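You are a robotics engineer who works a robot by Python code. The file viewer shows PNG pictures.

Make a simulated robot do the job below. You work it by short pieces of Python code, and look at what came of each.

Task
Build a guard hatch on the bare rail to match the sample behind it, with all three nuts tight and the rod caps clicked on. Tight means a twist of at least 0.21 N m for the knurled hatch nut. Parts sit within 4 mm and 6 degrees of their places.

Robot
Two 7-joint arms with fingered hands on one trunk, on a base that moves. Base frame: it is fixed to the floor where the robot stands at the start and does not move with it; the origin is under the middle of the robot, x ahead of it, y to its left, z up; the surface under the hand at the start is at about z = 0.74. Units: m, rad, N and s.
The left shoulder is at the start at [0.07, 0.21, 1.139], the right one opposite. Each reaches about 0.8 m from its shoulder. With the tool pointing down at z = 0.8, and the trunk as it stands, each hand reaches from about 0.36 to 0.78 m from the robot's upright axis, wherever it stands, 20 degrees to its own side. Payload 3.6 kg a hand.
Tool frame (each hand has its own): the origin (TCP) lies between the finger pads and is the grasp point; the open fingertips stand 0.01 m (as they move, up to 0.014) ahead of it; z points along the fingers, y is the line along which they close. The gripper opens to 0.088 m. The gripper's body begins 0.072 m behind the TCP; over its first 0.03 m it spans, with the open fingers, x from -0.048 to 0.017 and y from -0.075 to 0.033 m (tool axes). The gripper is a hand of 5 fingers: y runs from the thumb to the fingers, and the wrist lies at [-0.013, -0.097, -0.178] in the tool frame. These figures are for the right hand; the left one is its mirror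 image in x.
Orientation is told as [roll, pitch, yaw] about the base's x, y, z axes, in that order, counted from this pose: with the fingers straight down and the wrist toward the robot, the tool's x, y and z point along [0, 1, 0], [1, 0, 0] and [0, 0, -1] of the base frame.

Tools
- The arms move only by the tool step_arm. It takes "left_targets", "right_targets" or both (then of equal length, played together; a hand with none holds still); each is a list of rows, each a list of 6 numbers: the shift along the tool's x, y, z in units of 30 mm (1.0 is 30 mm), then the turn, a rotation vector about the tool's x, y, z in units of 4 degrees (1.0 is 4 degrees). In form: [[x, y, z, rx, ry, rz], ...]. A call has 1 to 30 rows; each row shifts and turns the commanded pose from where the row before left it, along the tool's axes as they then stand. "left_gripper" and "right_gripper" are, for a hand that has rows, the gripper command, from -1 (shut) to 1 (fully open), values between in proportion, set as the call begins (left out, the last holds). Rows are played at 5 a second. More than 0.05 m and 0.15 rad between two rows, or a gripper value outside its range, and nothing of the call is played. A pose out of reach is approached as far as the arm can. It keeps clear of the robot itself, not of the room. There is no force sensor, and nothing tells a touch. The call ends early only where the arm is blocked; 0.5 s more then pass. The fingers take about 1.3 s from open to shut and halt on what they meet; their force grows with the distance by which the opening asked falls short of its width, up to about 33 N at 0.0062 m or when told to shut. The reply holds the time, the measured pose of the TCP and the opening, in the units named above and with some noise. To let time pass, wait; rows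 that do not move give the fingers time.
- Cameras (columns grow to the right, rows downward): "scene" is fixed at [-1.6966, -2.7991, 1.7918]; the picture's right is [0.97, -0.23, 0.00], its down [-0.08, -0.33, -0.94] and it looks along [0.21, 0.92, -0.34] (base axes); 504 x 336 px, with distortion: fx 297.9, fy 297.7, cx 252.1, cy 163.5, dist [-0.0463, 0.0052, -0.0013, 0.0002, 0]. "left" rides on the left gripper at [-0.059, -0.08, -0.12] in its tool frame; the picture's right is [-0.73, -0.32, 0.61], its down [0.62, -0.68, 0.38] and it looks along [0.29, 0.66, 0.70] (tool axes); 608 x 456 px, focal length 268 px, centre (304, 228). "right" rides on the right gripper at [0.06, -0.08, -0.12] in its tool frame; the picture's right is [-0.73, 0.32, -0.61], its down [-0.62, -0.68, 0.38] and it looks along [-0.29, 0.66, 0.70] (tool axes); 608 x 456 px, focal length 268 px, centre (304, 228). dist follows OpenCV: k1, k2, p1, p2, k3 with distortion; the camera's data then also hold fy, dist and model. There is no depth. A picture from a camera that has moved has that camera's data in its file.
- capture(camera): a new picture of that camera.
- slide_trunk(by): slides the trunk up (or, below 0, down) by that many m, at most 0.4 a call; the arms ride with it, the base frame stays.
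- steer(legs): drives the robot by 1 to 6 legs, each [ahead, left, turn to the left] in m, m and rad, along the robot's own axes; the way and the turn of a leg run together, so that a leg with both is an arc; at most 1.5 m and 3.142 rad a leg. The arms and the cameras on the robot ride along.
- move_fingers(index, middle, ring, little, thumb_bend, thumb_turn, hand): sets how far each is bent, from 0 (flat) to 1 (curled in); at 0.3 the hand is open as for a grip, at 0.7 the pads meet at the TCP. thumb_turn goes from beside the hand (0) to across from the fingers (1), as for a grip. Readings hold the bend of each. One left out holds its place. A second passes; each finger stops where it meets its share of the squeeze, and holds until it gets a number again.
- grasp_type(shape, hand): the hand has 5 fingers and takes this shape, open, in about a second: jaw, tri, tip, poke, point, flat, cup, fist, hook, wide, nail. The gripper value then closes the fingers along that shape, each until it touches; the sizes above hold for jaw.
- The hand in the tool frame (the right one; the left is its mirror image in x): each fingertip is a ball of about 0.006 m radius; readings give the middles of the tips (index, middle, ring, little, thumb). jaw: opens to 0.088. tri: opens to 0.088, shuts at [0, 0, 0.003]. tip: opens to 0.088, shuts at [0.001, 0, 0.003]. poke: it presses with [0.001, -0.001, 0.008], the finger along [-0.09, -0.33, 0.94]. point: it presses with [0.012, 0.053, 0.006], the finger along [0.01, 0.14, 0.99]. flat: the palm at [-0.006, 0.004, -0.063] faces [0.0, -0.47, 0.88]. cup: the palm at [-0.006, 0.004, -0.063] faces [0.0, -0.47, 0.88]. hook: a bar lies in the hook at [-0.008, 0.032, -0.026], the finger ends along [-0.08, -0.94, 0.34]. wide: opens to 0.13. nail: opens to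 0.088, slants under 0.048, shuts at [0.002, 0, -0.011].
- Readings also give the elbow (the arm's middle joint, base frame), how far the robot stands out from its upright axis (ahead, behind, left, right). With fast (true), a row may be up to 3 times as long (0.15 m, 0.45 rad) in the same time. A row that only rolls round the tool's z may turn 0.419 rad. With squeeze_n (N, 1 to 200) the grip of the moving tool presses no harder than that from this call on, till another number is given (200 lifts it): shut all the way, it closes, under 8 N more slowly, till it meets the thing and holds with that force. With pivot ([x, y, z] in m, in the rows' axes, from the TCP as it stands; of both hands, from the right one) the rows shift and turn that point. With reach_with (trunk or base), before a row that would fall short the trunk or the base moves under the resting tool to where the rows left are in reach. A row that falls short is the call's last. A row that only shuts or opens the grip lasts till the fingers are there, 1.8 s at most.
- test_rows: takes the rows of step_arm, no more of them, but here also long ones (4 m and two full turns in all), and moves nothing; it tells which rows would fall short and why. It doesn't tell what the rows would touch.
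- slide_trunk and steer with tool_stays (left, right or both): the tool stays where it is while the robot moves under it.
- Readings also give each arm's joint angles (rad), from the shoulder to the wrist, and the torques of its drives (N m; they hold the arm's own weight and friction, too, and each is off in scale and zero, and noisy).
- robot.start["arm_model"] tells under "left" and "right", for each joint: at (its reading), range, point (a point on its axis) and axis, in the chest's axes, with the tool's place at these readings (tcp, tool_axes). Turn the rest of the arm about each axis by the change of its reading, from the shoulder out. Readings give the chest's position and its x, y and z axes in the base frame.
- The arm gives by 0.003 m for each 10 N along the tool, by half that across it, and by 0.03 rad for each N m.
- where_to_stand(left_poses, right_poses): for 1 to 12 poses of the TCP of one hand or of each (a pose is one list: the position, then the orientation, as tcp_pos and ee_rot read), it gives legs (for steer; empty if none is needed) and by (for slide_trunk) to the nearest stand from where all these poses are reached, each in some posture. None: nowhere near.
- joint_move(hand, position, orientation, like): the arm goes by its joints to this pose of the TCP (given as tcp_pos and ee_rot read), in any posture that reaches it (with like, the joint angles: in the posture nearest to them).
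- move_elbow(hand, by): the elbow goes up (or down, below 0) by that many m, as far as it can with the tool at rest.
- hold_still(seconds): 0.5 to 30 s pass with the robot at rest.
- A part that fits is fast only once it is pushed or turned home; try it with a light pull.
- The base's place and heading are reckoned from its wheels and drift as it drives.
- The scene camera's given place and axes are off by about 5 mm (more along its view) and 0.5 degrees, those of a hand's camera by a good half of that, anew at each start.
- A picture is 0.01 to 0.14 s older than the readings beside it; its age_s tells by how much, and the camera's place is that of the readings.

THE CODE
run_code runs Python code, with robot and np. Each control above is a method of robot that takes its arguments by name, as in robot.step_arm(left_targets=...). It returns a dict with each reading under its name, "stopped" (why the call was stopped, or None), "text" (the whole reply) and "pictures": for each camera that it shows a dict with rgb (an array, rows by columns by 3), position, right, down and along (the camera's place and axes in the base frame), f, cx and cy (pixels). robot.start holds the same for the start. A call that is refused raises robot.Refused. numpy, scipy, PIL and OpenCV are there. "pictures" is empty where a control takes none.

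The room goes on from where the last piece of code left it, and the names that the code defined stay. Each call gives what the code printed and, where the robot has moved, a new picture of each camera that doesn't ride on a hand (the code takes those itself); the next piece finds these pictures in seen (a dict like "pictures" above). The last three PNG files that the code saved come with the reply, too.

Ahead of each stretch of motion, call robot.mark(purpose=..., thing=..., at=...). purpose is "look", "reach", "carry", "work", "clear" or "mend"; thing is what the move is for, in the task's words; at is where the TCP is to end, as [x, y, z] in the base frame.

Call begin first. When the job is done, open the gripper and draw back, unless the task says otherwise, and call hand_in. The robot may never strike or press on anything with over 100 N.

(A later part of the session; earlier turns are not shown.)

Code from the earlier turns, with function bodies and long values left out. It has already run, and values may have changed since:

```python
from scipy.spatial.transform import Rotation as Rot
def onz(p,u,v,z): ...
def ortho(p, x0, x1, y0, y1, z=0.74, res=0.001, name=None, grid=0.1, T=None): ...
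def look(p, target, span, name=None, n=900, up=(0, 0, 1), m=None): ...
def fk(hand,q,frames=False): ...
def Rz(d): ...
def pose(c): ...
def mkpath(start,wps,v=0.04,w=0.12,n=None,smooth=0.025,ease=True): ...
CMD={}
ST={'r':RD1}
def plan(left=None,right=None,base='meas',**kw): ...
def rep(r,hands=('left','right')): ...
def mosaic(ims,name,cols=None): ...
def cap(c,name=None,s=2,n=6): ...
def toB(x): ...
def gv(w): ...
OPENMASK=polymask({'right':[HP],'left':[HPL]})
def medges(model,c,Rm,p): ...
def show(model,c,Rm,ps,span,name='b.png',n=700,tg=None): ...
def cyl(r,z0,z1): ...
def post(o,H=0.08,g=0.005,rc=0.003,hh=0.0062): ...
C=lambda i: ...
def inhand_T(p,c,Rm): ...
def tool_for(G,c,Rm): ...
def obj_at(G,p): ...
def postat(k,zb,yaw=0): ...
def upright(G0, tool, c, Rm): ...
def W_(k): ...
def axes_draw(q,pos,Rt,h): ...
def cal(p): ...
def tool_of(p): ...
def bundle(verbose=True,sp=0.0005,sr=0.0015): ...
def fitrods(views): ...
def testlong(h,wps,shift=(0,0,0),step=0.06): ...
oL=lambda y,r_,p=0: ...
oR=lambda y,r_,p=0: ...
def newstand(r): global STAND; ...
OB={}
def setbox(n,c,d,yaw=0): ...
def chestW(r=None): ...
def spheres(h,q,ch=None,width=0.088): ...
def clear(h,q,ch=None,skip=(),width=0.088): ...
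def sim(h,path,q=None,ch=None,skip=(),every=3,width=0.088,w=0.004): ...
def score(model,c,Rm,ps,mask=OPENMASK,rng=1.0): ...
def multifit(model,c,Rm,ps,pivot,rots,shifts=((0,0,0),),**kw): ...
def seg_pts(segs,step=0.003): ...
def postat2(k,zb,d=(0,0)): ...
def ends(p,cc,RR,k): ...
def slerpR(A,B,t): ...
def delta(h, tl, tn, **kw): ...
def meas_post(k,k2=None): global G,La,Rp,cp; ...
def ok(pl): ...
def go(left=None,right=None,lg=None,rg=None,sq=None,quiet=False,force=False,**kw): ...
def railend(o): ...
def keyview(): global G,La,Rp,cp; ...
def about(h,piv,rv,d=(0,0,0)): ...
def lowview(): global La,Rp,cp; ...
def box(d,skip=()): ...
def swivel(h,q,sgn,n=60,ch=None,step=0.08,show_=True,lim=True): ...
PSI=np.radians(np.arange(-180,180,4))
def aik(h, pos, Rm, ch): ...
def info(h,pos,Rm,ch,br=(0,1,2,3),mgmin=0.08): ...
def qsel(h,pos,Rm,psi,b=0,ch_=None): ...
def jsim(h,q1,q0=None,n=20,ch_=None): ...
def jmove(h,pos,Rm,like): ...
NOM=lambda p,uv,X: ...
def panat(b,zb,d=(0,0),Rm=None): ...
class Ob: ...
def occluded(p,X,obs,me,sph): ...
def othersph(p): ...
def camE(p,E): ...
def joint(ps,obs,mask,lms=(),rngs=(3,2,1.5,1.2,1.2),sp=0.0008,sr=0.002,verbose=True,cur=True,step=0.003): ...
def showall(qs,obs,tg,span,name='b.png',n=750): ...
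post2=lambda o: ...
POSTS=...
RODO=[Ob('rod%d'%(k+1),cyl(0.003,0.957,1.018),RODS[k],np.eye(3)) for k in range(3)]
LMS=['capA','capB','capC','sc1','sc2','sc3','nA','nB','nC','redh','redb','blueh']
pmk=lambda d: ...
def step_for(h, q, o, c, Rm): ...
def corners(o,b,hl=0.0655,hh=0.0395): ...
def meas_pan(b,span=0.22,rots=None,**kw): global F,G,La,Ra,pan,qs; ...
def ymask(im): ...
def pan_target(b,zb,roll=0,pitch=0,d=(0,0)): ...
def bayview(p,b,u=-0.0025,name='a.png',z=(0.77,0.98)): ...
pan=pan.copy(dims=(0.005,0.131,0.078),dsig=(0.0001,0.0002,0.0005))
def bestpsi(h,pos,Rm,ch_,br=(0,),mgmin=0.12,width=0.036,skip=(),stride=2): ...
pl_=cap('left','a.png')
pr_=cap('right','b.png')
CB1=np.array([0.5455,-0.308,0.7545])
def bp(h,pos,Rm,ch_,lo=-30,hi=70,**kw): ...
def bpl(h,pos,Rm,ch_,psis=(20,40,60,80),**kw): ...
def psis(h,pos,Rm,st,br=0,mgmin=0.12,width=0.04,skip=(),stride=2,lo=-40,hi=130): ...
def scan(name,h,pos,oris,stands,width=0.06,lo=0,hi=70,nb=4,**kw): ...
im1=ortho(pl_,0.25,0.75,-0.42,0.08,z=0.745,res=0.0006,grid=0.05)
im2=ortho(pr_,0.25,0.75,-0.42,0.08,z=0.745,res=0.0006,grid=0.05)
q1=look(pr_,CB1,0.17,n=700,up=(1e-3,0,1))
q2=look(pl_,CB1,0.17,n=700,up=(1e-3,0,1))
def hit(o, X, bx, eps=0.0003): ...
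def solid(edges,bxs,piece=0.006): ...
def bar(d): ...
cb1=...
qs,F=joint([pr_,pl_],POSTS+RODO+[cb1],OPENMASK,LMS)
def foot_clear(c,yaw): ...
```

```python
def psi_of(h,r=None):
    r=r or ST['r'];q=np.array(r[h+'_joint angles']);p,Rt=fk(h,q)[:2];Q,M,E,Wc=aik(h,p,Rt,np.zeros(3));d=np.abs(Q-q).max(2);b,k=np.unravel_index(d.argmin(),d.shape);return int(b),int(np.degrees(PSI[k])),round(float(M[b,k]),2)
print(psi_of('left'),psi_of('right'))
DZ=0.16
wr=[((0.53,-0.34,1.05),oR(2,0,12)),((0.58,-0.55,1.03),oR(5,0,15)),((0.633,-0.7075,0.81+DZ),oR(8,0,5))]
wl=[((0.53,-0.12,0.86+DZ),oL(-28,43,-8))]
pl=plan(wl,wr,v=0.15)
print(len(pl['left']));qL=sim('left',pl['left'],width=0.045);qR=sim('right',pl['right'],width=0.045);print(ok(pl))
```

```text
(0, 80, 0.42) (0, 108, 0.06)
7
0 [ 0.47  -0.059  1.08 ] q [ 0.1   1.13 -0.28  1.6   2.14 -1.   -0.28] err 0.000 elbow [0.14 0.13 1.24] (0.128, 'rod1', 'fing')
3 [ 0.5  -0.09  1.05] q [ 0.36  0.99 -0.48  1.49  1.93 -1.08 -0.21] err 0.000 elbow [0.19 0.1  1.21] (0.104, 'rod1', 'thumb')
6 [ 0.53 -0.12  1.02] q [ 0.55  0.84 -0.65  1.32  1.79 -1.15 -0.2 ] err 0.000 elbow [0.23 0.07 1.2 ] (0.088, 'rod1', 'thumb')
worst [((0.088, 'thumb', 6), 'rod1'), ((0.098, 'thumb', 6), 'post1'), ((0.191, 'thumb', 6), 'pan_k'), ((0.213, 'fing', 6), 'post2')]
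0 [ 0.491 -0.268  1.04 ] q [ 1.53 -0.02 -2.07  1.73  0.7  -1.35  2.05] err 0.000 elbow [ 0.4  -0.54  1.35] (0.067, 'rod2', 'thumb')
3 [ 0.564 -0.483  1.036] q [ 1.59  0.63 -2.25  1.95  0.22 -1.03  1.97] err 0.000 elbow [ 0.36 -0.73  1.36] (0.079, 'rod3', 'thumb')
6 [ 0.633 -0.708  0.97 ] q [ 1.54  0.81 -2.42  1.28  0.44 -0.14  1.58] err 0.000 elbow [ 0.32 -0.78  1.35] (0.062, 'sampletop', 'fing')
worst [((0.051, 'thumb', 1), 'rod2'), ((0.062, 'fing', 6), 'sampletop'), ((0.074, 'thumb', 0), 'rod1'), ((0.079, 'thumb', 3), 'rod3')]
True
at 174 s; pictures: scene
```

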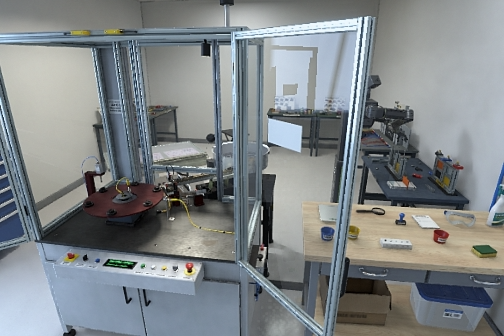

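```python
cp_,cR=chestW();chl=(cp_-[0,0,DZ],cR)
print(clear('left',qL,chl,width=0.046)[:3]);print(clear('right',qR,chl,width=0.04)[:3])
for o0 in((-28,43,-8),(-32,43,-6),(-35,40,-6),(-30,46,-6)):
    print(o0)
    st=(np.array([0.53,-0.12,0.86]),oL(-28,43,-8))
    p1=mkpath(st,[((0.548,-0.20,0.80),oL(*o0)),((0.5455,-0.266,0.785),oL(*o0)),((0.5455,-0.266,0.758),oL(*o0))],v=0.02)
    q=sim('left',p1,q=qL,ch=chl,width=0.046,every=0)
    p2=mkpath(p1[-1],[((0.58,-0.20,0.758),oL(-42,32,-5)),((0.615,-0.128,0.757),oL(-60,8,-2))],v=0.02)
    q=sim('left',p2,q=q,ch=chl,width=0.03,every=4)
```

```text
[(0.064, 'post1', 'thumb'), (0.088, 'rod1', 'thumb'), (0.09, 'toprail', 'thumb')]
[(0.089, 'sample', 'fing'), (0.104, 'rack', 'cam'), (0.112, 'table', 'th')]
(-28, 43, -8)
worst [((0.021, 'cam', 9), 'post1'), ((0.025, 'thumb', 12), 'plate'), ((0.029, 'kn', 12), 'table'), ((0.038, 'cam', 10), 'rod1')]
0 [ 0.546 -0.266  0.758] q [ 0.6   0.47 -0.84  1.07  1.62 -0.9  -0.2 ] err 0.000 elbow [ 0.28 -0.03  0.99] (0.021, 'post1', 'cam')
4 [ 0.574 -0.211  0.758] q [ 0.75  0.43 -0.84  0.79  1.66 -1.08 -0.6 ] err 0.000 elbow [ 0.31 -0.04  1.02] (0.041, 'table', 'kn')
8 [ 0.606 -0.147  0.757] q [ 0.85  0.44 -0.88  0.66  1.61 -1.1  -1.05] err 0.000 elbow [ 0.33 -0.04  1.04] (0.054, 'toprail', 'palm')
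10 [ 0.615 -0.128  0.757] q [ 0.86  0.45 -0.88  0.64  1.59 -1.08 -1.19] err 0.000 elbow [ 0.33 -0.03  1.04] (0.044, 'toprail', 'th')
worst [((0.021, 'cam', 0), 'post1'), ((0.029, 'kn', 0), 'table'), ((0.031, 'thumb', 0), 'plate'), ((0.038, 'cam', 0), 'rod1')]
(-32, 43, -6)
worst [((0.021, 'cam', 12), 'post1'), ((0.025, 'thumb', 12), 'plate'), ((0.03, 'kn', 12), 'table'), ((0.039, 'cam', 10), 'rod1')]
0 [ 0.546 -0.266  0.758] q [ 0.61  0.45 -0.83  1.01  1.67 -0.95 -0.33] err 0.000 elbow [ 0.28 -0.03  0.99] (0.021, 'post1', 'cam')
4 [ 0.574 -0.211  0.758] q [ 0.75  0.43 -0.85  0.78  1.67 -1.08 -0.62] err 0.000 elbow [ 0.31 -0.04  1.02] (0.041, 'table', 'kn')
8 [ 0.606 -0.147  0.757] q [ 0.85  0.44 -0.88  0.66  1.61 -1.1  -1.05] err 0.000 elbow [ 0.33 -0.04  1.04] (0.054, 'toprail', 'palm')
10 [ 0.615 -0.128  0.757] q [ 0.86  0.45 -0.89  0.64  1.59 -1.08 -1.19] err 0.000 elbow [ 0.33 -0.03  1.04] (0.044, 'toprail', 'th')
worst [((0.021, 'cam', 0), 'post1'), ((0.03, 'kn', 0), 'table'), ((0.031, 'thumb', 0), 'plate'), ((0.039, 'cam', 0), 'rod1')]
(-35, 40, -6)
worst [((0.022, 'cam', 9), 'post1'), ((0.026, 'thumb', 12), 'plate'), ((0.033, 'kn', 12), 'table'), ((0.039, 'cam', 10), 'rod1')]
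0 [ 0.546 -0.266  0.758] q [ 0.64  0.45 -0.86  1.02  1.64 -0.96 -0.35] err 0.000 elbow [ 0.29 -0.03  0.99] (0.022, 'post1', 'cam')
4 [ 0.574 -0.211  0.758] q [ 0.76  0.43 -0.85  0.78  1.67 -1.08 -0.63] err 0.000 elbow [ 0.31 -0.04  1.02] (0.041, 'table', 'kn')
8 [ 0.606 -0.147  0.757] q [ 0.85  0.44 -0.88  0.66  1.61 -1.09 -1.05] err 0.000 elbow [ 0.33 -0.04  1.04] (0.054, 'toprail', 'palm')
10 [ 0.615 -0.128  0.757] q [ 0.87  0.45 -0.89  0.64  1.6  -1.08 -1.19] err 0.000 elbow [ 0.33 -0.03  1.04] (0.044, 'toprail', 'th')
worst [((0.022, 'cam', 0), 'post1'), ((0.032, 'thumb', 0), 'plate'), ((0.033, 'kn', 0), 'table'), ((0.039, 'cam', 0), 'rod1')]
(-30, 46, -6)
worst [((0.022, 'cam', 10), 'post1'), ((0.025, 'thumb', 12), 'plate'), ((0.026, 'kn', 12), 'table'), ((0.039, 'cam', 11), 'rod1')]
0 [ 0.546 -0.266  0.758] q [ 0.6   0.44 -0.8   1.    1.71 -0.95 -0.33] err 0.000 elbow [ 0.28 -0.03  0.99] (0.022, 'post1', 'cam')
4 [ 0.574 -0.211  0.758] q [ 0.75  0.42 -0.84  0.77  1.67 -1.09 -0.62] err 0.000 elbow [ 0.31 -0.04  1.02] (0.04, 'table', 'kn')
8 [ 0.606 -0.147  0.757] q [ 0.85  0.44 -0.88  0.66  1.61 -1.1  -1.05] err 0.000 elbow [ 0.33 -0.04  1.04] (0.054, 'toprail', 'palm')
10 [ 0.615 -0.128  0.757] q [ 0.86  0.45 -0.89  0.64  1.59 -1.08 -1.19] err 0.000 elbow [ 0.33 -0.03  1.04] (0.044, 'toprail', 'th')
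worst [((0.022, 'cam', 0), 'post1'), ((0.026, 'kn', 0), 'table'), ((0.031, 'thumb', 0), 'plate'), ((0.039, 'cam', 0), 'rod1')]
at 174 s; pictures: none, as the robot has not moved
```

```python
robot.mark(purpose='reach',thing='crossbars',at=toB([0.633,-0.7075,0.81]))
wl=[((0.54,-0.13,0.86+DZ),oL(-30,44,-6))]
r=go(wl,wr,lg=gv(0.046),rg=gv(0.042),sq=200,v=0.04)
print(psi_of('left'),psi_of('right'))
cp_,cR=chestW();dz=1.214-cp_[2];chl=(cp_+[0,0,dz],cR)
cl=[clear(h,np.array(r[h+'_joint angles']),chl,width=0.046)[:2] for h in('left','right')];print(cl,dz)
if min(c[0][0] for c in cl)>0.03 and not r['stopped']:
    r=robot.slide_trunk(by=float(dz));CMD.clear();rep(r)
La=cap('left','a.png');Ra=cap('right','b.png')
```

```text
left [ 0.5405 -0.1295  1.0185]  err mm [ 0.5  0.5 -1.5] deg [0.14 0.03 0.34] w 0.0449 q [ 0.58  0.81 -0.62  1.29  1.8  -1.18 -0.23] tq [10.2  7.3  3.9  2.1  0.6  0.2 -0.1]
right [ 0.6302 -0.7087  0.9698]  err mm [-2.8 -1.2 -0.2] deg [-0.14  0.28  0.11] w 0.0423 q [ 1.54  0.87 -2.33  1.34  0.7  -0.19  1.25] tq [13.2  0.1  5.  -0.9 -0.1 -0.2  0.2]
t 178.1 stopped None chest [ 0.0318 -0.362   1.3641]
(0, 64, 0.25) (0, 128, 0.23)
[[(0.065, 'post1', 'thumb'), (0.089, 'rod1', 'thumb')], [(0.089, 'sample', 'fing'), (0.111, 'rack', 'cam')]] -0.15003120729267372
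left [ 0.5414 -0.1297  0.8706]  w 0.0449 q [ 0.57  0.8  -0.62  1.29  1.79 -1.18 -0.23] tq [ 9.9  6.8  3.7  2.1  0.5  0.1 -0.2]
right [ 0.6315 -0.7092  0.8204]  w 0.0423 q [ 1.52  0.88 -2.3   1.34  0.72 -0.2   1.22] tq [12.6  0.5  5.1 -1.3 -0.1  0.   0.2]
t 180.5 stopped None chest [ 0.0296 -0.361   1.2169]
at 181 s; pictures: scene, a.png, b.png
```

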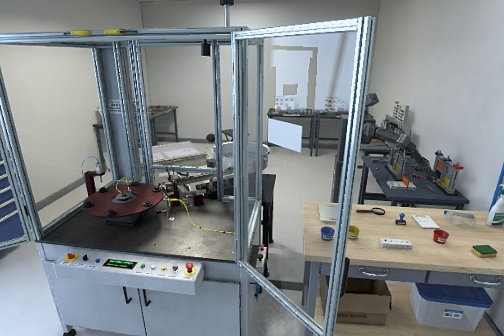

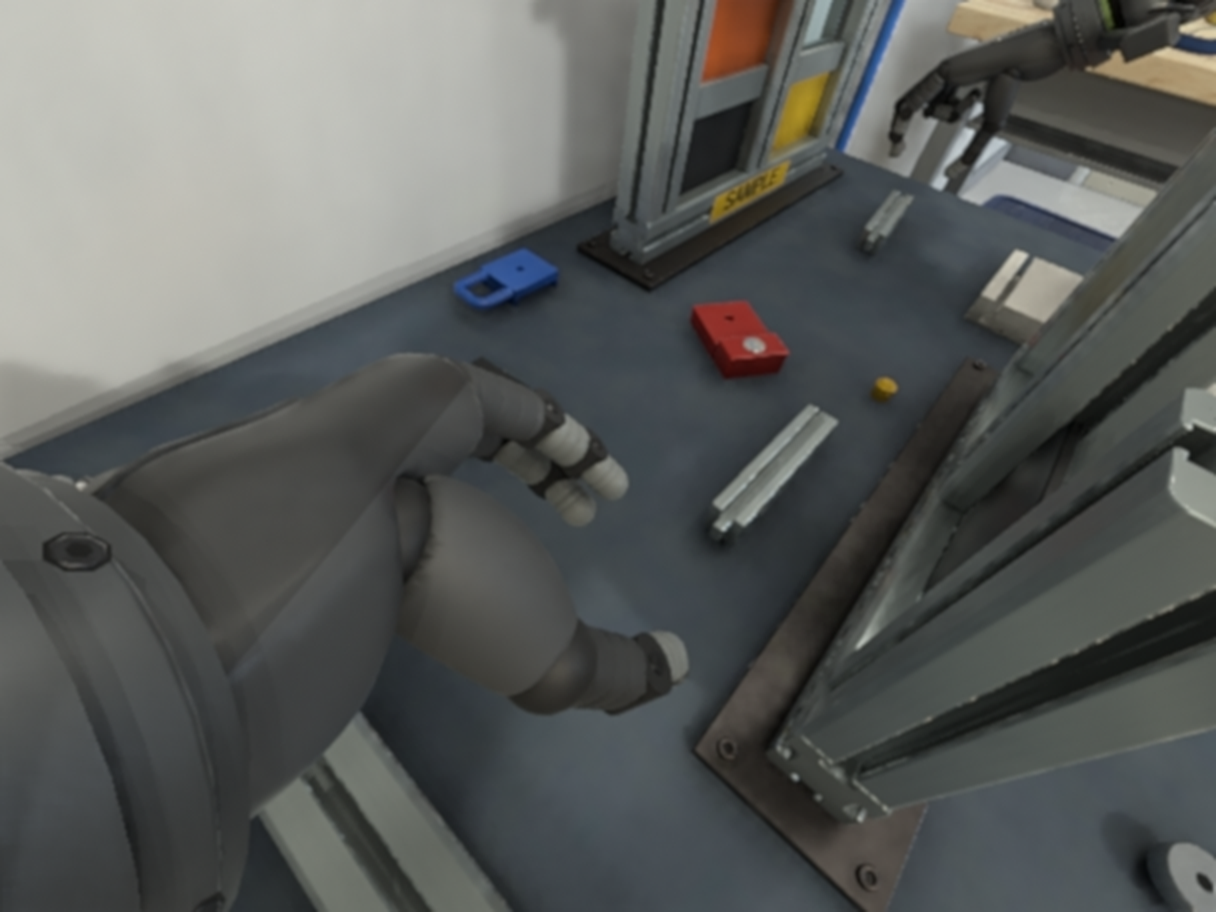

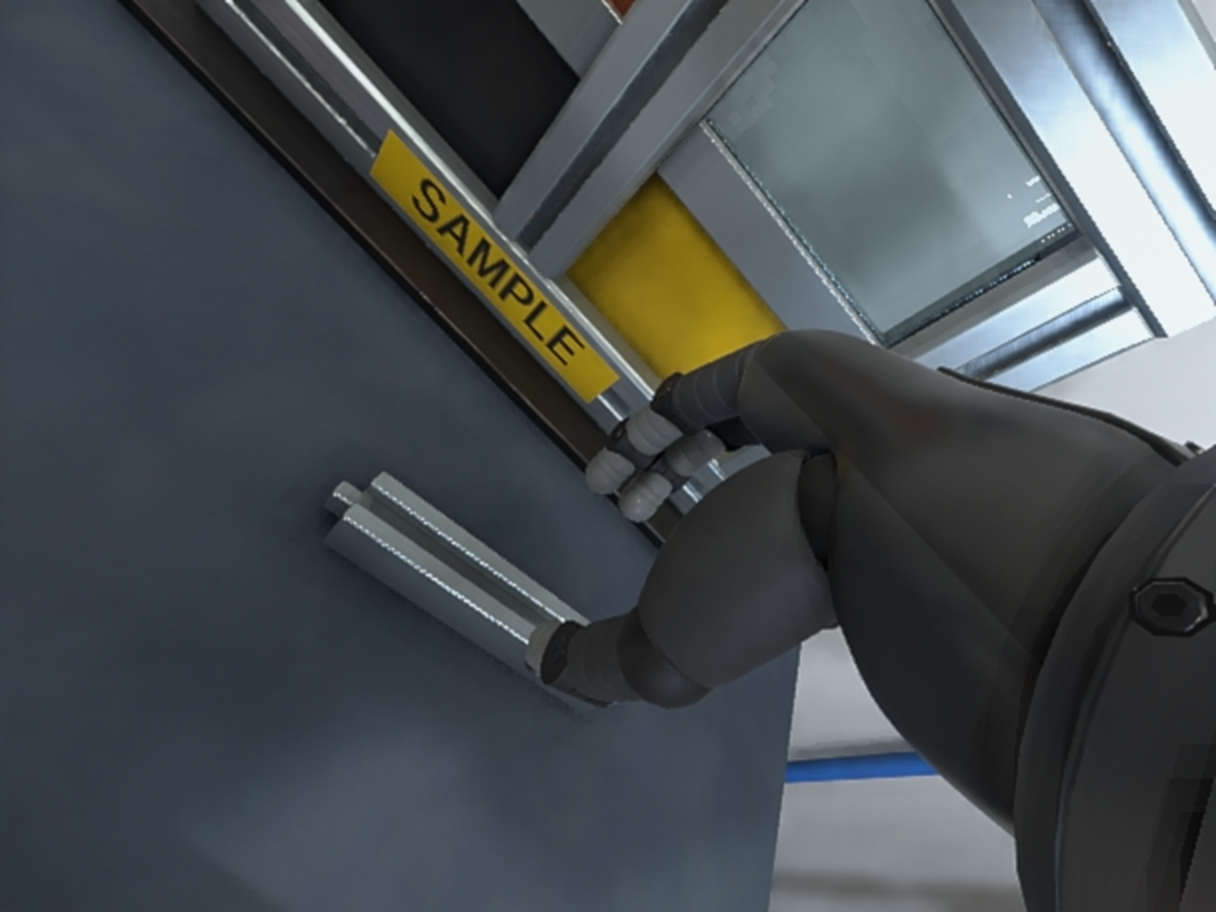

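```python
Lfit=La
BD=(0.0226,0.118,0.024,0.1315)
cb1=Ob('cb1',bar,(0.5451,-0.3079,0.7525),Rz(-0.3),free=(1,1,0,0,0,1),dims=BD)
cb2=Ob('cb2',bar,(0.638,-0.7075,0.7525),Rz(8),free=(1,1,0,0,0,1),dims=BD,sig=(.006,.006,.003,.05,.05,.1))
qs,F=joint([Ra,La],POSTS+[cb1,cb2],OPENMASK,LMS,rngs=(5,4,3,2,1.5,1.2));cb1,cb2=F['cb1'],F['cb2']
showall(qs,[cb2],cb2.c,0.17,'a.png');showall(qs[1:],[cb1],cb1.c,0.17,'b.png')
print(tool_of(qs[0])[0],tool_of(qs[1])[0],psi_of('left'),psi_of('right'))
```

```text
E mm/mrad [[0.7, -1.0, -1.2, 0.6, 0.3, -0.2], [0.3, 0.0, -0.1, -1.2, -0.3, 0.9]] lm [(1, 'capB'), (1, 'redh'), (1, 'redb'), (1, 'blueh')]
  post1 [ 0.4446 -0.185   0.8685] rpy [0.   0.   1.17] n [0, 187]
  post2 [ 0.4452 -0.3448  0.8685] rpy [ 0.    0.   -1.92] n [0, 114]
  post3 [ 0.4469 -0.5051  0.8685] rpy [ 0.    0.   -1.66] n [0, 85]
  cb1 [ 0.5455 -0.3071  0.7525] rpy [ 0.   0.  -0.3] dims [ 22.6 118.   24.  131.5] n [0, 291]
  cb2 [ 0.6389 -0.7092  0.7525] rpy [0.   0.   8.15] dims [ 22.6 118.   24.  131.5] n [256, 335]
[ 0.6315 -0.7088  0.8221] [ 0.5411 -0.1297  0.8706] (0, 64, 0.25) (0, 128, 0.23)
at 181 s; pictures: a.png, b.png
```

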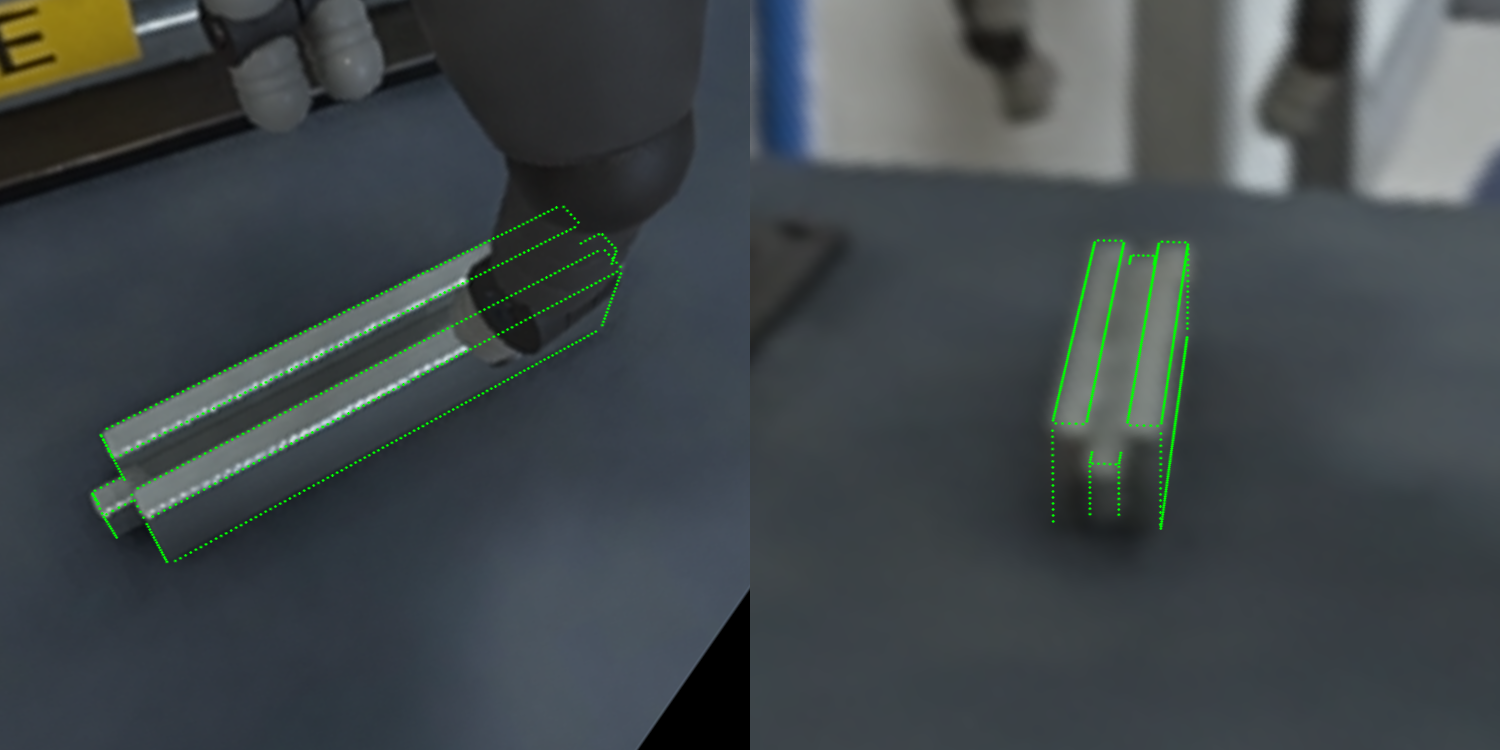

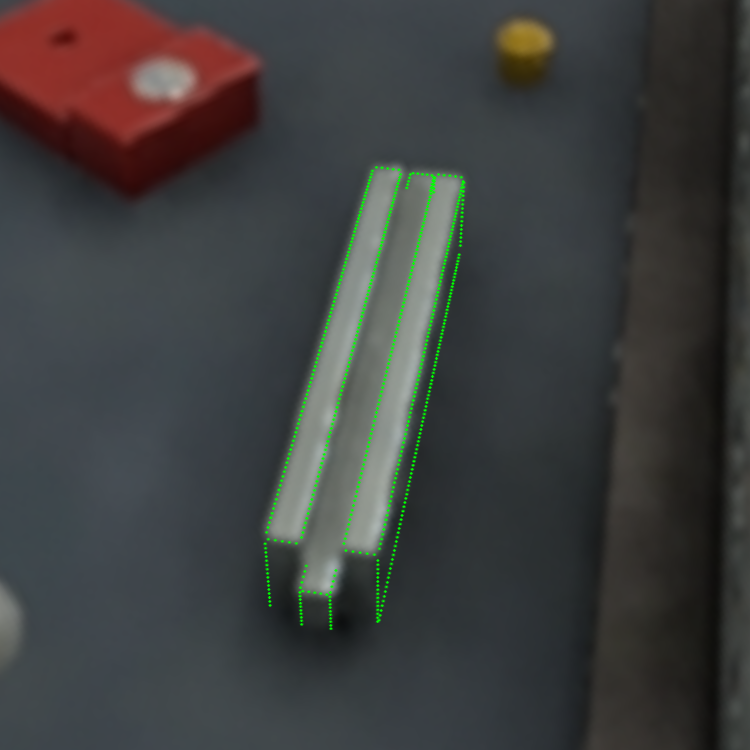

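```python
robot.mark(purpose='reach',thing='crossbars',at=toB([0.5455,-0.266,0.758]))
g2=cb2.c+cb2.R@[0,0.005,0.003];Rg2=oR(8.15,0,4)
O1=oL(-30,44,-6)
wl=[((0.549,-0.20,0.81),O1),((0.5455,-0.258,0.782),O1)];wr=[(g2+[0,0,0.03],Rg2),(g2,Rg2)]
pl=plan(wl,wr,v=0.022);sim('left',pl['left'],width=0.046,every=0)
r=go(wl,wr,v=0.022)
print(psi_of('left'),clear('left',np.array(r['left_joint angles']),width=0.046)[:4])
La=cap('left','a.png');Ra=cap('right','b.png')
```

```text
worst [((0.02, 'cam', 8), 'post1'), ((0.037, 'cam', 9), 'rod1'), ((0.04, 'thumb', 9), 'plate'), ((0.049, 'thumb', 8), 'rail')]
left [ 0.5433 -0.2574  0.7802]  err mm [-2.2  0.6 -1.8] deg [-0.1   0.04 -0.12] w 0.0449 q [ 0.57  0.48 -0.74  1.1   1.61 -0.99 -0.25] tq [11.2  3.6  2.6  2.5  0.5  0.1 -0.1]
right [ 0.6406 -0.703   0.77  ]  err mm [ 2.4  1.2 14.5] deg [ 0.79 -2.08 -0.12] w 0.041 q [ 1.28  0.78 -2.14  1.09  0.66 -0.11  1.22] tq [-2.2  0.3 -3.2  1.  -0.3 -1.8 -0.2]
t 183.8 stopped None chest [ 0.0252 -0.3601  1.2165]
(0, 52, 0.42) [(0.018, 'post1', 'cam'), (0.035, 'rod1', 'cam'), (0.038, 'plate', 'thumb'), (0.046, 'rail', 'thumb')]
at 184 s; pictures: scene, a.png, b.png
```

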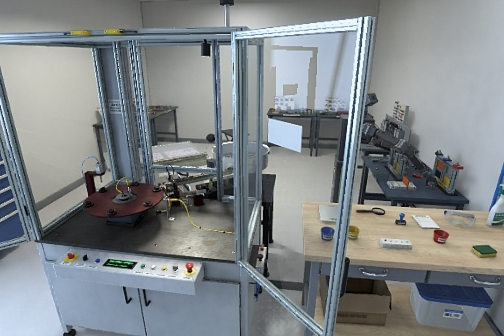

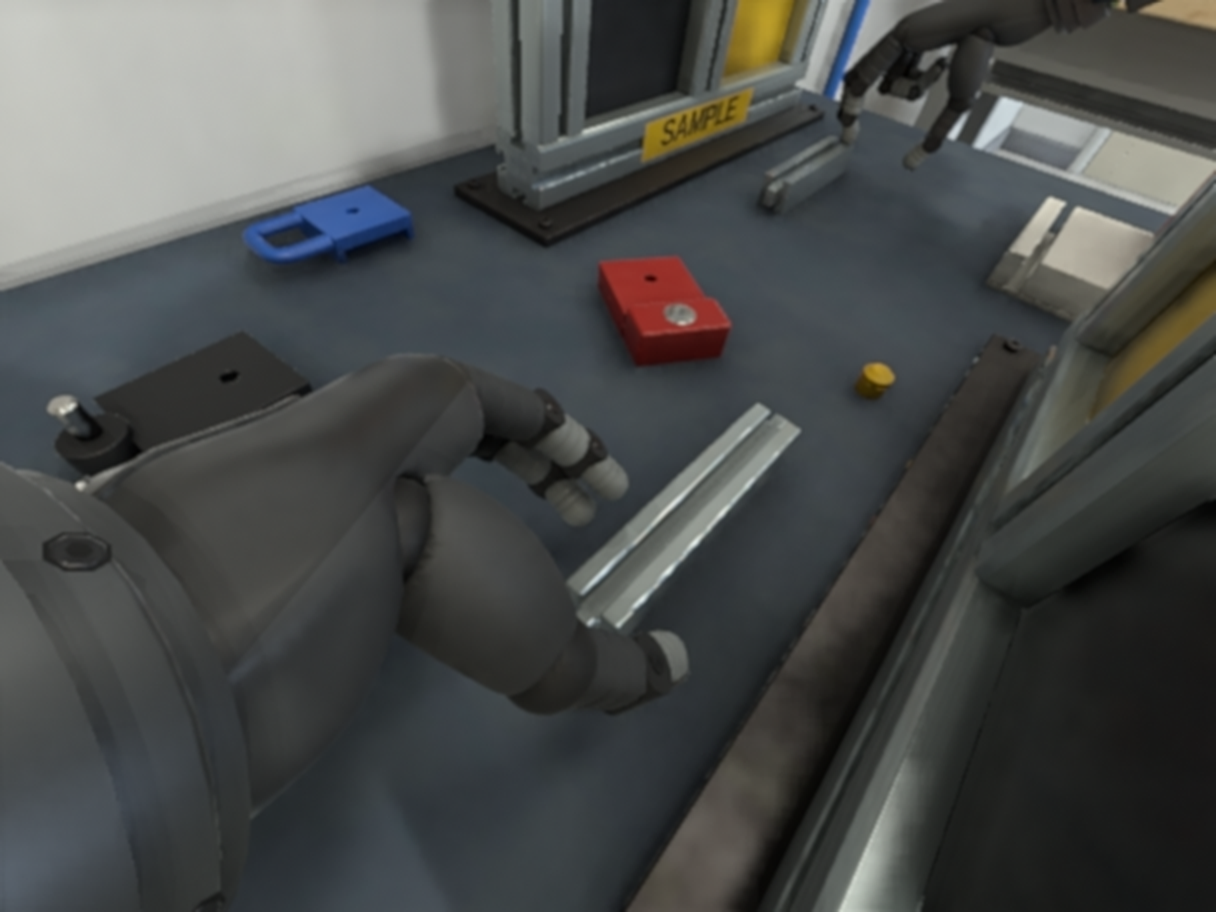

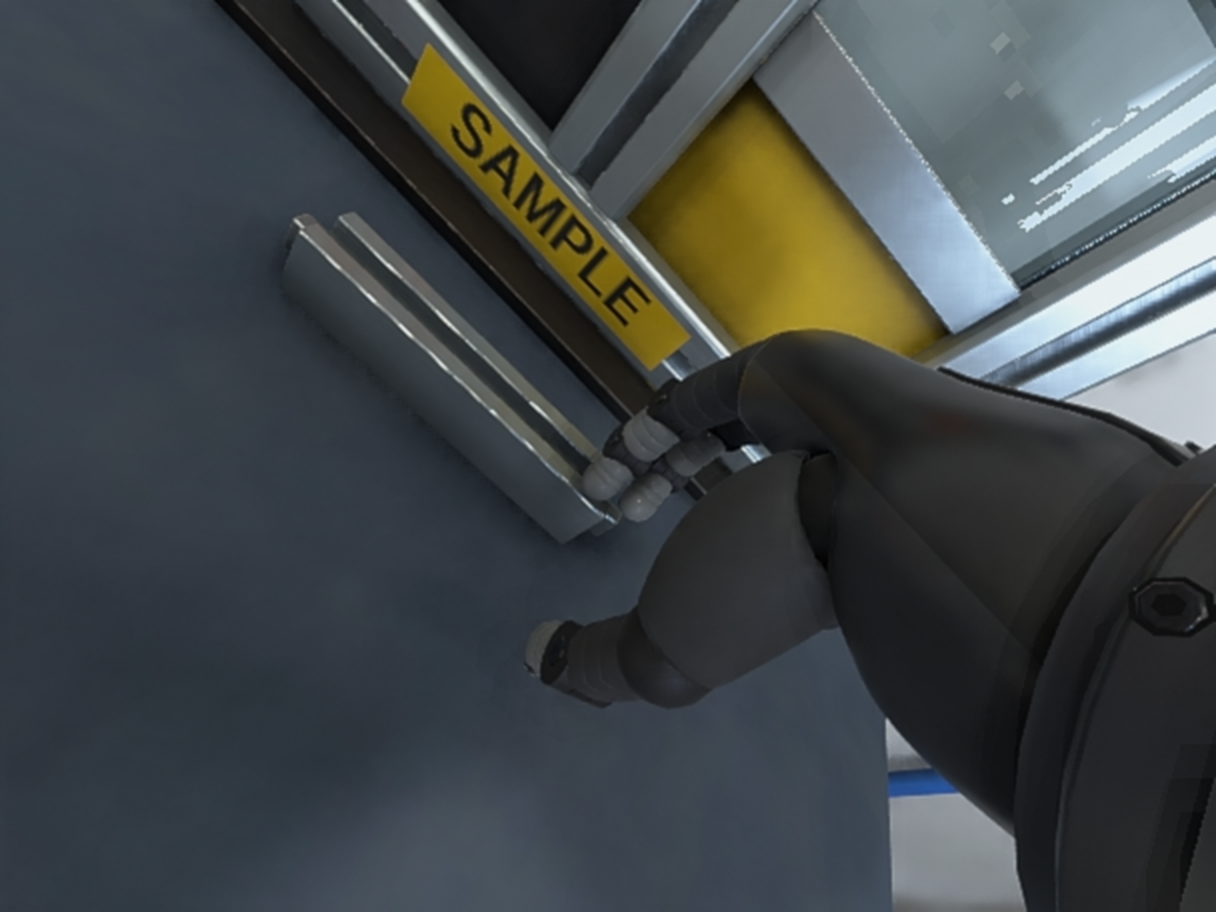

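```python
print(r['text'][:1500])
print(g2,cb2.c,cb2.R)
for px in((300,218),(348,214),(603,517)):
    print(px,onz(Ra,px[0]/2,px[1]/2,0.7645))
im1=ortho(Ra,0.56,0.78,-0.80,-0.54,z=0.7645,res=0.0004,grid=0.02);im2=ortho(La,0.56,0.78,-0.80,-0.54,z=0.7645,res=0.0004,grid=0.02)
mosaic([im1,im2],'a.png')
q1=look(La,(0.65,-0.67,0.77),0.2,'b.png')
for i,(p,Rm) in enumerate(pl['right']): print(i,p.round(4),Rot.from_matrix(Rm@Rg2.T).as_rotvec().round(3))
```

```text
time_s: 183.8
left_tcp_pos: [0.412, -0.4377, 0.7804]
left_ee_rot: [-0.771, 0.103, -0.897]
left_width: 0.0449
left_shape: tri
left_bend: [0.49, 0.49, 0.95, 0.96, 0.5, 1.0]
left_fingertips: [[-0.0071, 0.0298, 0.0031], [0.0066, 0.0291, 0.0031], [0.0209, -0.0054, -0.0454], [0.0309, -0.0068, -0.0519], [0.0003, -0.0287, 0.0018]]
left_joint angles: [0.571, 0.476, -0.737, 1.101, 1.611, -0.988, -0.25]
left_joint torques: [11.18, 3.62, 2.58, 2.54, 0.47, 0.13, -0.1]
left_elbow: [0.2377, -0.1239, 0.9917]
right_tcp_pos: [0.3393, -0.8877, 0.7703]
right_ee_rot: [0.009, -0.106, -0.231]
right_width: 0.041
right_shape: tri
right_bend: [0.53, 0.51, 0.95, 0.97, 0.51, 1.0]
right_fingertips: [[0.0064, 0.0254, 0.0045], [-0.0068, 0.0271, 0.0031], [-0.0212, -0.0059, -0.0466], [-0.0313, -0.0062, -0.0517], [-0.0009, -0.0286, 0.0027]]
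right_joint angles: [1.285, 0.78, -2.14, 1.094, 0.656, -0.108, 1.223]
right_joint torques: [-2.22, 0.27, -3.24, 1.05, -0.27, -1.75, -0.18]
right_elbow: [0.0167, -0.835, 1.1399]
left joints allow a turn about the tool's z of: [0.524, -1.92]
right joints allow a turn about the tool's z of: [1.745, -0.698]
trunk travel left (down, up): [-0.753, 0.187]
robot x, y, heading: [-0.1052, -0.348, -0.37]
stands out: [0.667, 0.267, 0.411, 0.481]
chest position: [-0.1073, -0.3447, 1.2165]
chest axes: [[0.9314, -0.3639, 0.0025], [0.3639, 0.9314, -0.0017], [-0.0017, 0.0024, 1.0]]
[ 0.6382 -0.7042  0.7555] [ 0.6389 -0.7092  0.7525] [[ 0.9899 -0.1418  0.    ]
 [ 0.1418  0.9899  0.    ]
 [ 0.      0.      1.    ]]
(300, 218) [ 0.6589 -0.5828  0.7645]
(348, 214) [ 0.6742 -0.5853  0.7645]
(603, 517) [ 0.6594 -0.7024  0.7645]
0 [ 0.6315 -0.7092  0.8204] [ 0.    -0.014 -0.001]
1 [ 0.6321 -0.7088  0.8175] [ 0.    -0.013 -0.001]
2 [ 0.6336 -0.7077  0.8097] [ 0.    -0.01  -0.001]
3 [ 0.6351 -0.7065  0.8012] [ 0.    -0.006 -0.   ]
4 [ 0.6365 -0.7055  0.7926] [ 0.    -0.003 -0.   ]
5 [ 0.6375 -0.7047  0.7839] [-0. -0. -0.]
6 [ 0.638  -0.7044  0.7752] [-0. -0. -0.]
7 [ 0.6382 -0.7042  0.7665] [-0. -0. -0.]
8 [ 0.6382 -0.7042  0.7584] [-0. -0. -0.]
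9 [ 0.6382 -0.7042  0.7555] [-0. -0. -0.]
at 184 s; pictures: a.png, b.png
```

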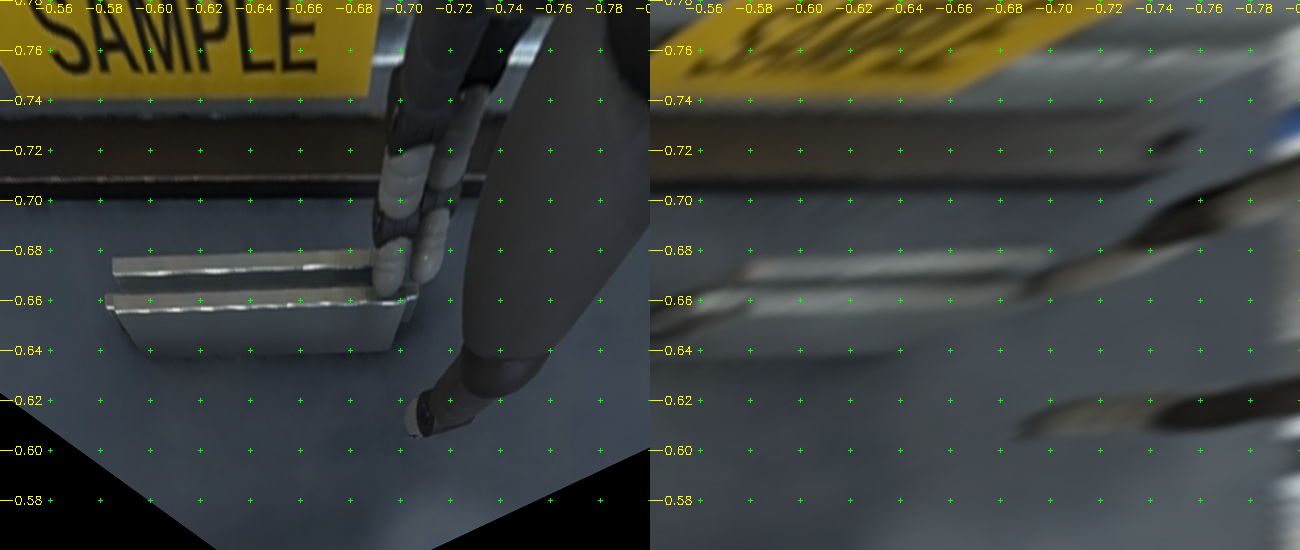

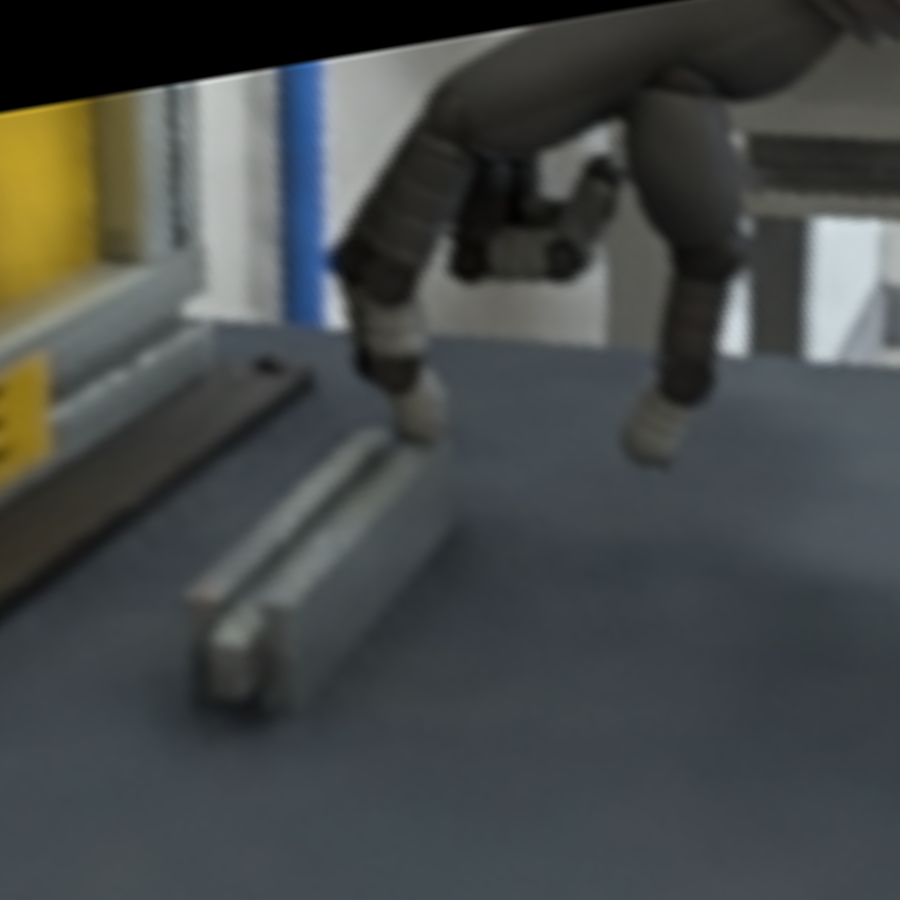

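```python
cb2=cb2.copy(c=np.array([0.668,-0.643,0.7525]),R=Rz(2.2))
qs,F=joint([Ra,La],[cb1,cb2],OPENMASK,LMS,rngs=(5,4,3,2,1.5,1.2));cb1,cb2=F['cb1'],F['cb2']
showall(qs,[cb2],cb2.c,0.17,'a.png');showall(qs[1:],[cb1],cb1.c,0.17,'b.png')
Lfit2=qs[1]
g2=cb2.c+cb2.R@[0,0.005,0.003];yaw2=np.degrees(Rot.from_matrix(cb2.R).as_rotvec()[2]);Rg2=oR(yaw2,0,4)
print(info('right',g2,Rg2,chestW()[0]),psis('right',g2,Rg2,chestW()[0],lo=40,hi=130,stride=4))
```

```text
E mm/mrad [[0.7, -0.7, -0.8, 1.2, 1.1, -0.9], [-0.4, -0.7, -1.1, 1.1, 0.1, 0.0]] lm [(1, 'capB'), (1, 'redh'), (1, 'redb'), (1, 'blueh')]
  cb1 [ 0.5445 -0.3091  0.7525] rpy [ 0.    0.   -0.11] dims [ 22.6 118.   24.  131.5] n [0, 262]
  cb2 [ 0.6697 -0.6435  0.7525] rpy [0.  0.  2.3] dims [ 22.6 118.   24.  131.5] n [297, 327]
 b0 psi -136..140 best 88 m0.93 b1 psi -136..140 best 108 m0.54 [(0.053, 40, 0.7, ('sample', 'fing')), (0.053, 56, 0.77, ('sample', 'fing')), (0.053, 72, 0.86, ('sample', 'fing')), (0.053, 88, 0.93, ('sample', 'fing')), (0.053, 104, 0.82, ('sample', 'fing')), (0.052, 120, 0.49, ('sample', 'fing'))]
at 184 s; pictures: a.png, b.png
```

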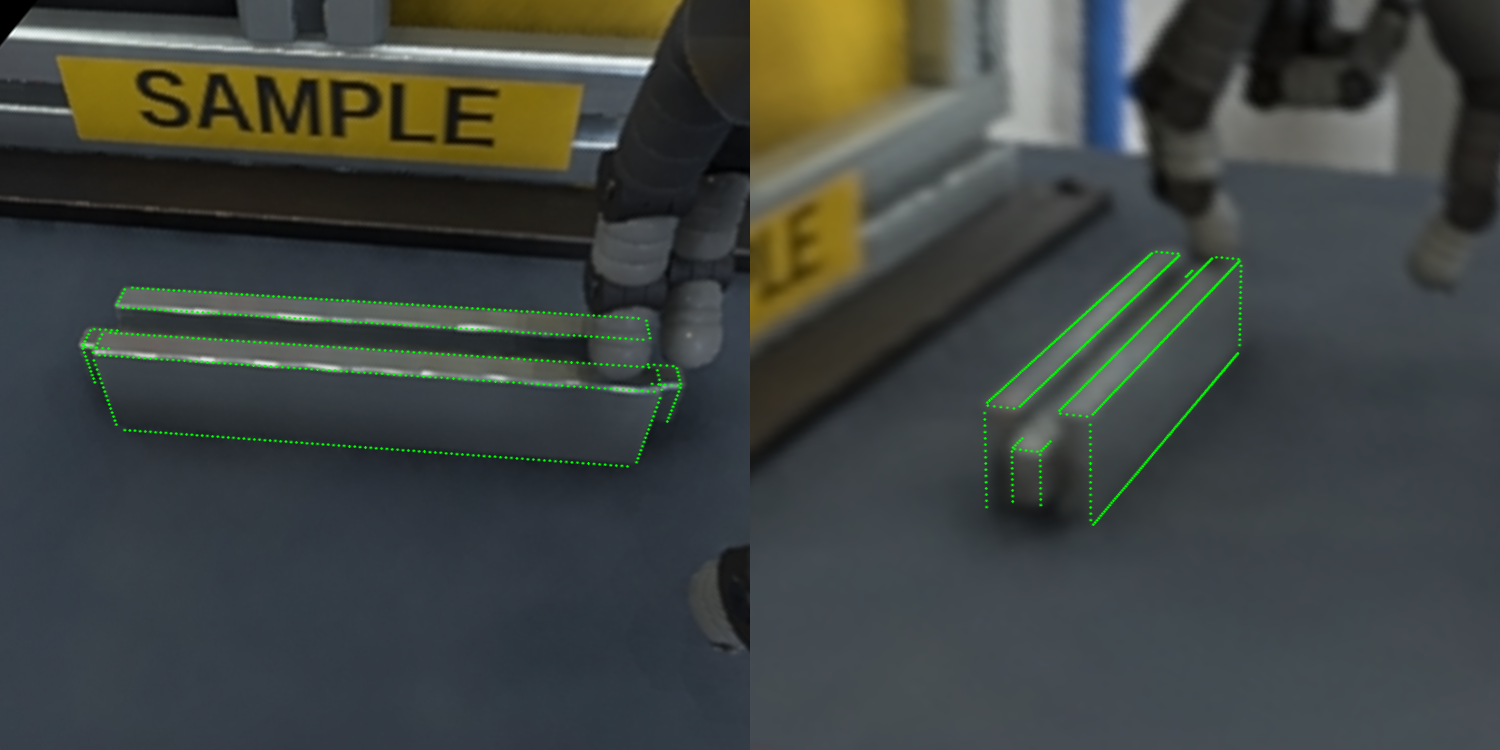

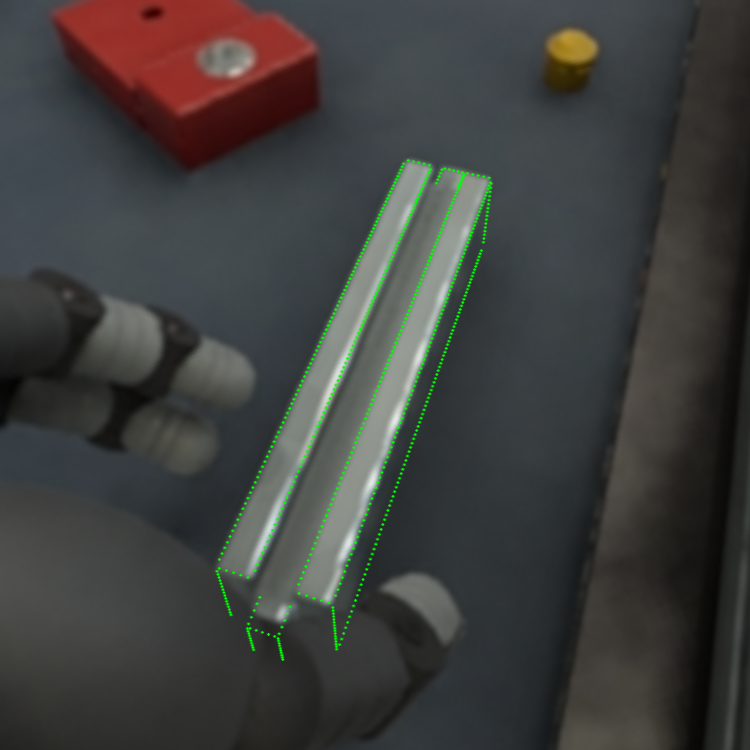

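```python
def offs(h,n=6):
    return np.mean([pose(h)[0] for i in range(n)],0)-CMD[h][0]
oLf=offs('left');print(oLf)
robot.mark(purpose='mend',thing='crossbar',at=toB(g2+[0,0,0.03]))
p0,R0_=CMD['right']
wr=[(p0+[0,0,0.034],R0_),(g2+[0,0,0.034],Rg2)]
g1=np.array([0.545,-0.269,0.7578])
wl=[(g1+[0,0.002,0.012]-oLf,O1),(g1-oLf,O1)]
r=go(wl,wr,v=0.018,base='cmd',smooth=0.008)
La=cap('left','a.png');Ra=cap('right','b.png')
qs,F=joint([Ra,La],[cb1,cb2],OPENMASK,LMS,rngs=(5,4,3,2,1.5,1.2));print(tool_of(qs[0])[0],tool_of(qs[1])[0])
```

```text
[-0.0022  0.0006 -0.0018]
left [ 0.5444 -0.2697  0.7563]  err mm [-2.8 -0.1 -3.2] deg [ 0.08  0.21 -0.14] w 0.0449 q [ 0.56  0.42 -0.74  1.02  1.61 -0.96 -0.31] tq [10.6  3.8  2.6  2.7  0.5  0.1 -0.1]
right [ 0.67   -0.6373  0.7904]  err mm [0.5 1.2 0.9] deg [0.32 0.29 0.2 ] w 0.0429 q [ 1.38  0.64 -2.18  1.15  0.73 -0.34  1.34] tq [14.4  1.6  5.1 -1.6 -0.2 -0.   0.3]
t 186.9 stopped None chest [ 0.0316 -0.3627  1.2188]
E mm/mrad [[1.2, -0.1, -1.8, 0.1, 0.3, -2.3], [-0.7, -1.6, -1.9, 1.1, -0.4, -0.5]] lm [(1, 'redb')]
  cb1 [ 0.5445 -0.3087  0.7525] rpy [ 0.    0.   -0.17] dims [ 22.6 118.   24.  131.5] n [0, 259]
  cb2 [ 0.6715 -0.6425  0.7525] rpy [0.   0.   3.43] dims [ 22.6 118.   24.  131.5] n [236, 328]
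[ 0.6692 -0.6378  0.7924] [ 0.5453 -0.2692  0.7588]
at 187 s; pictures: scene, a.png, b.png
```

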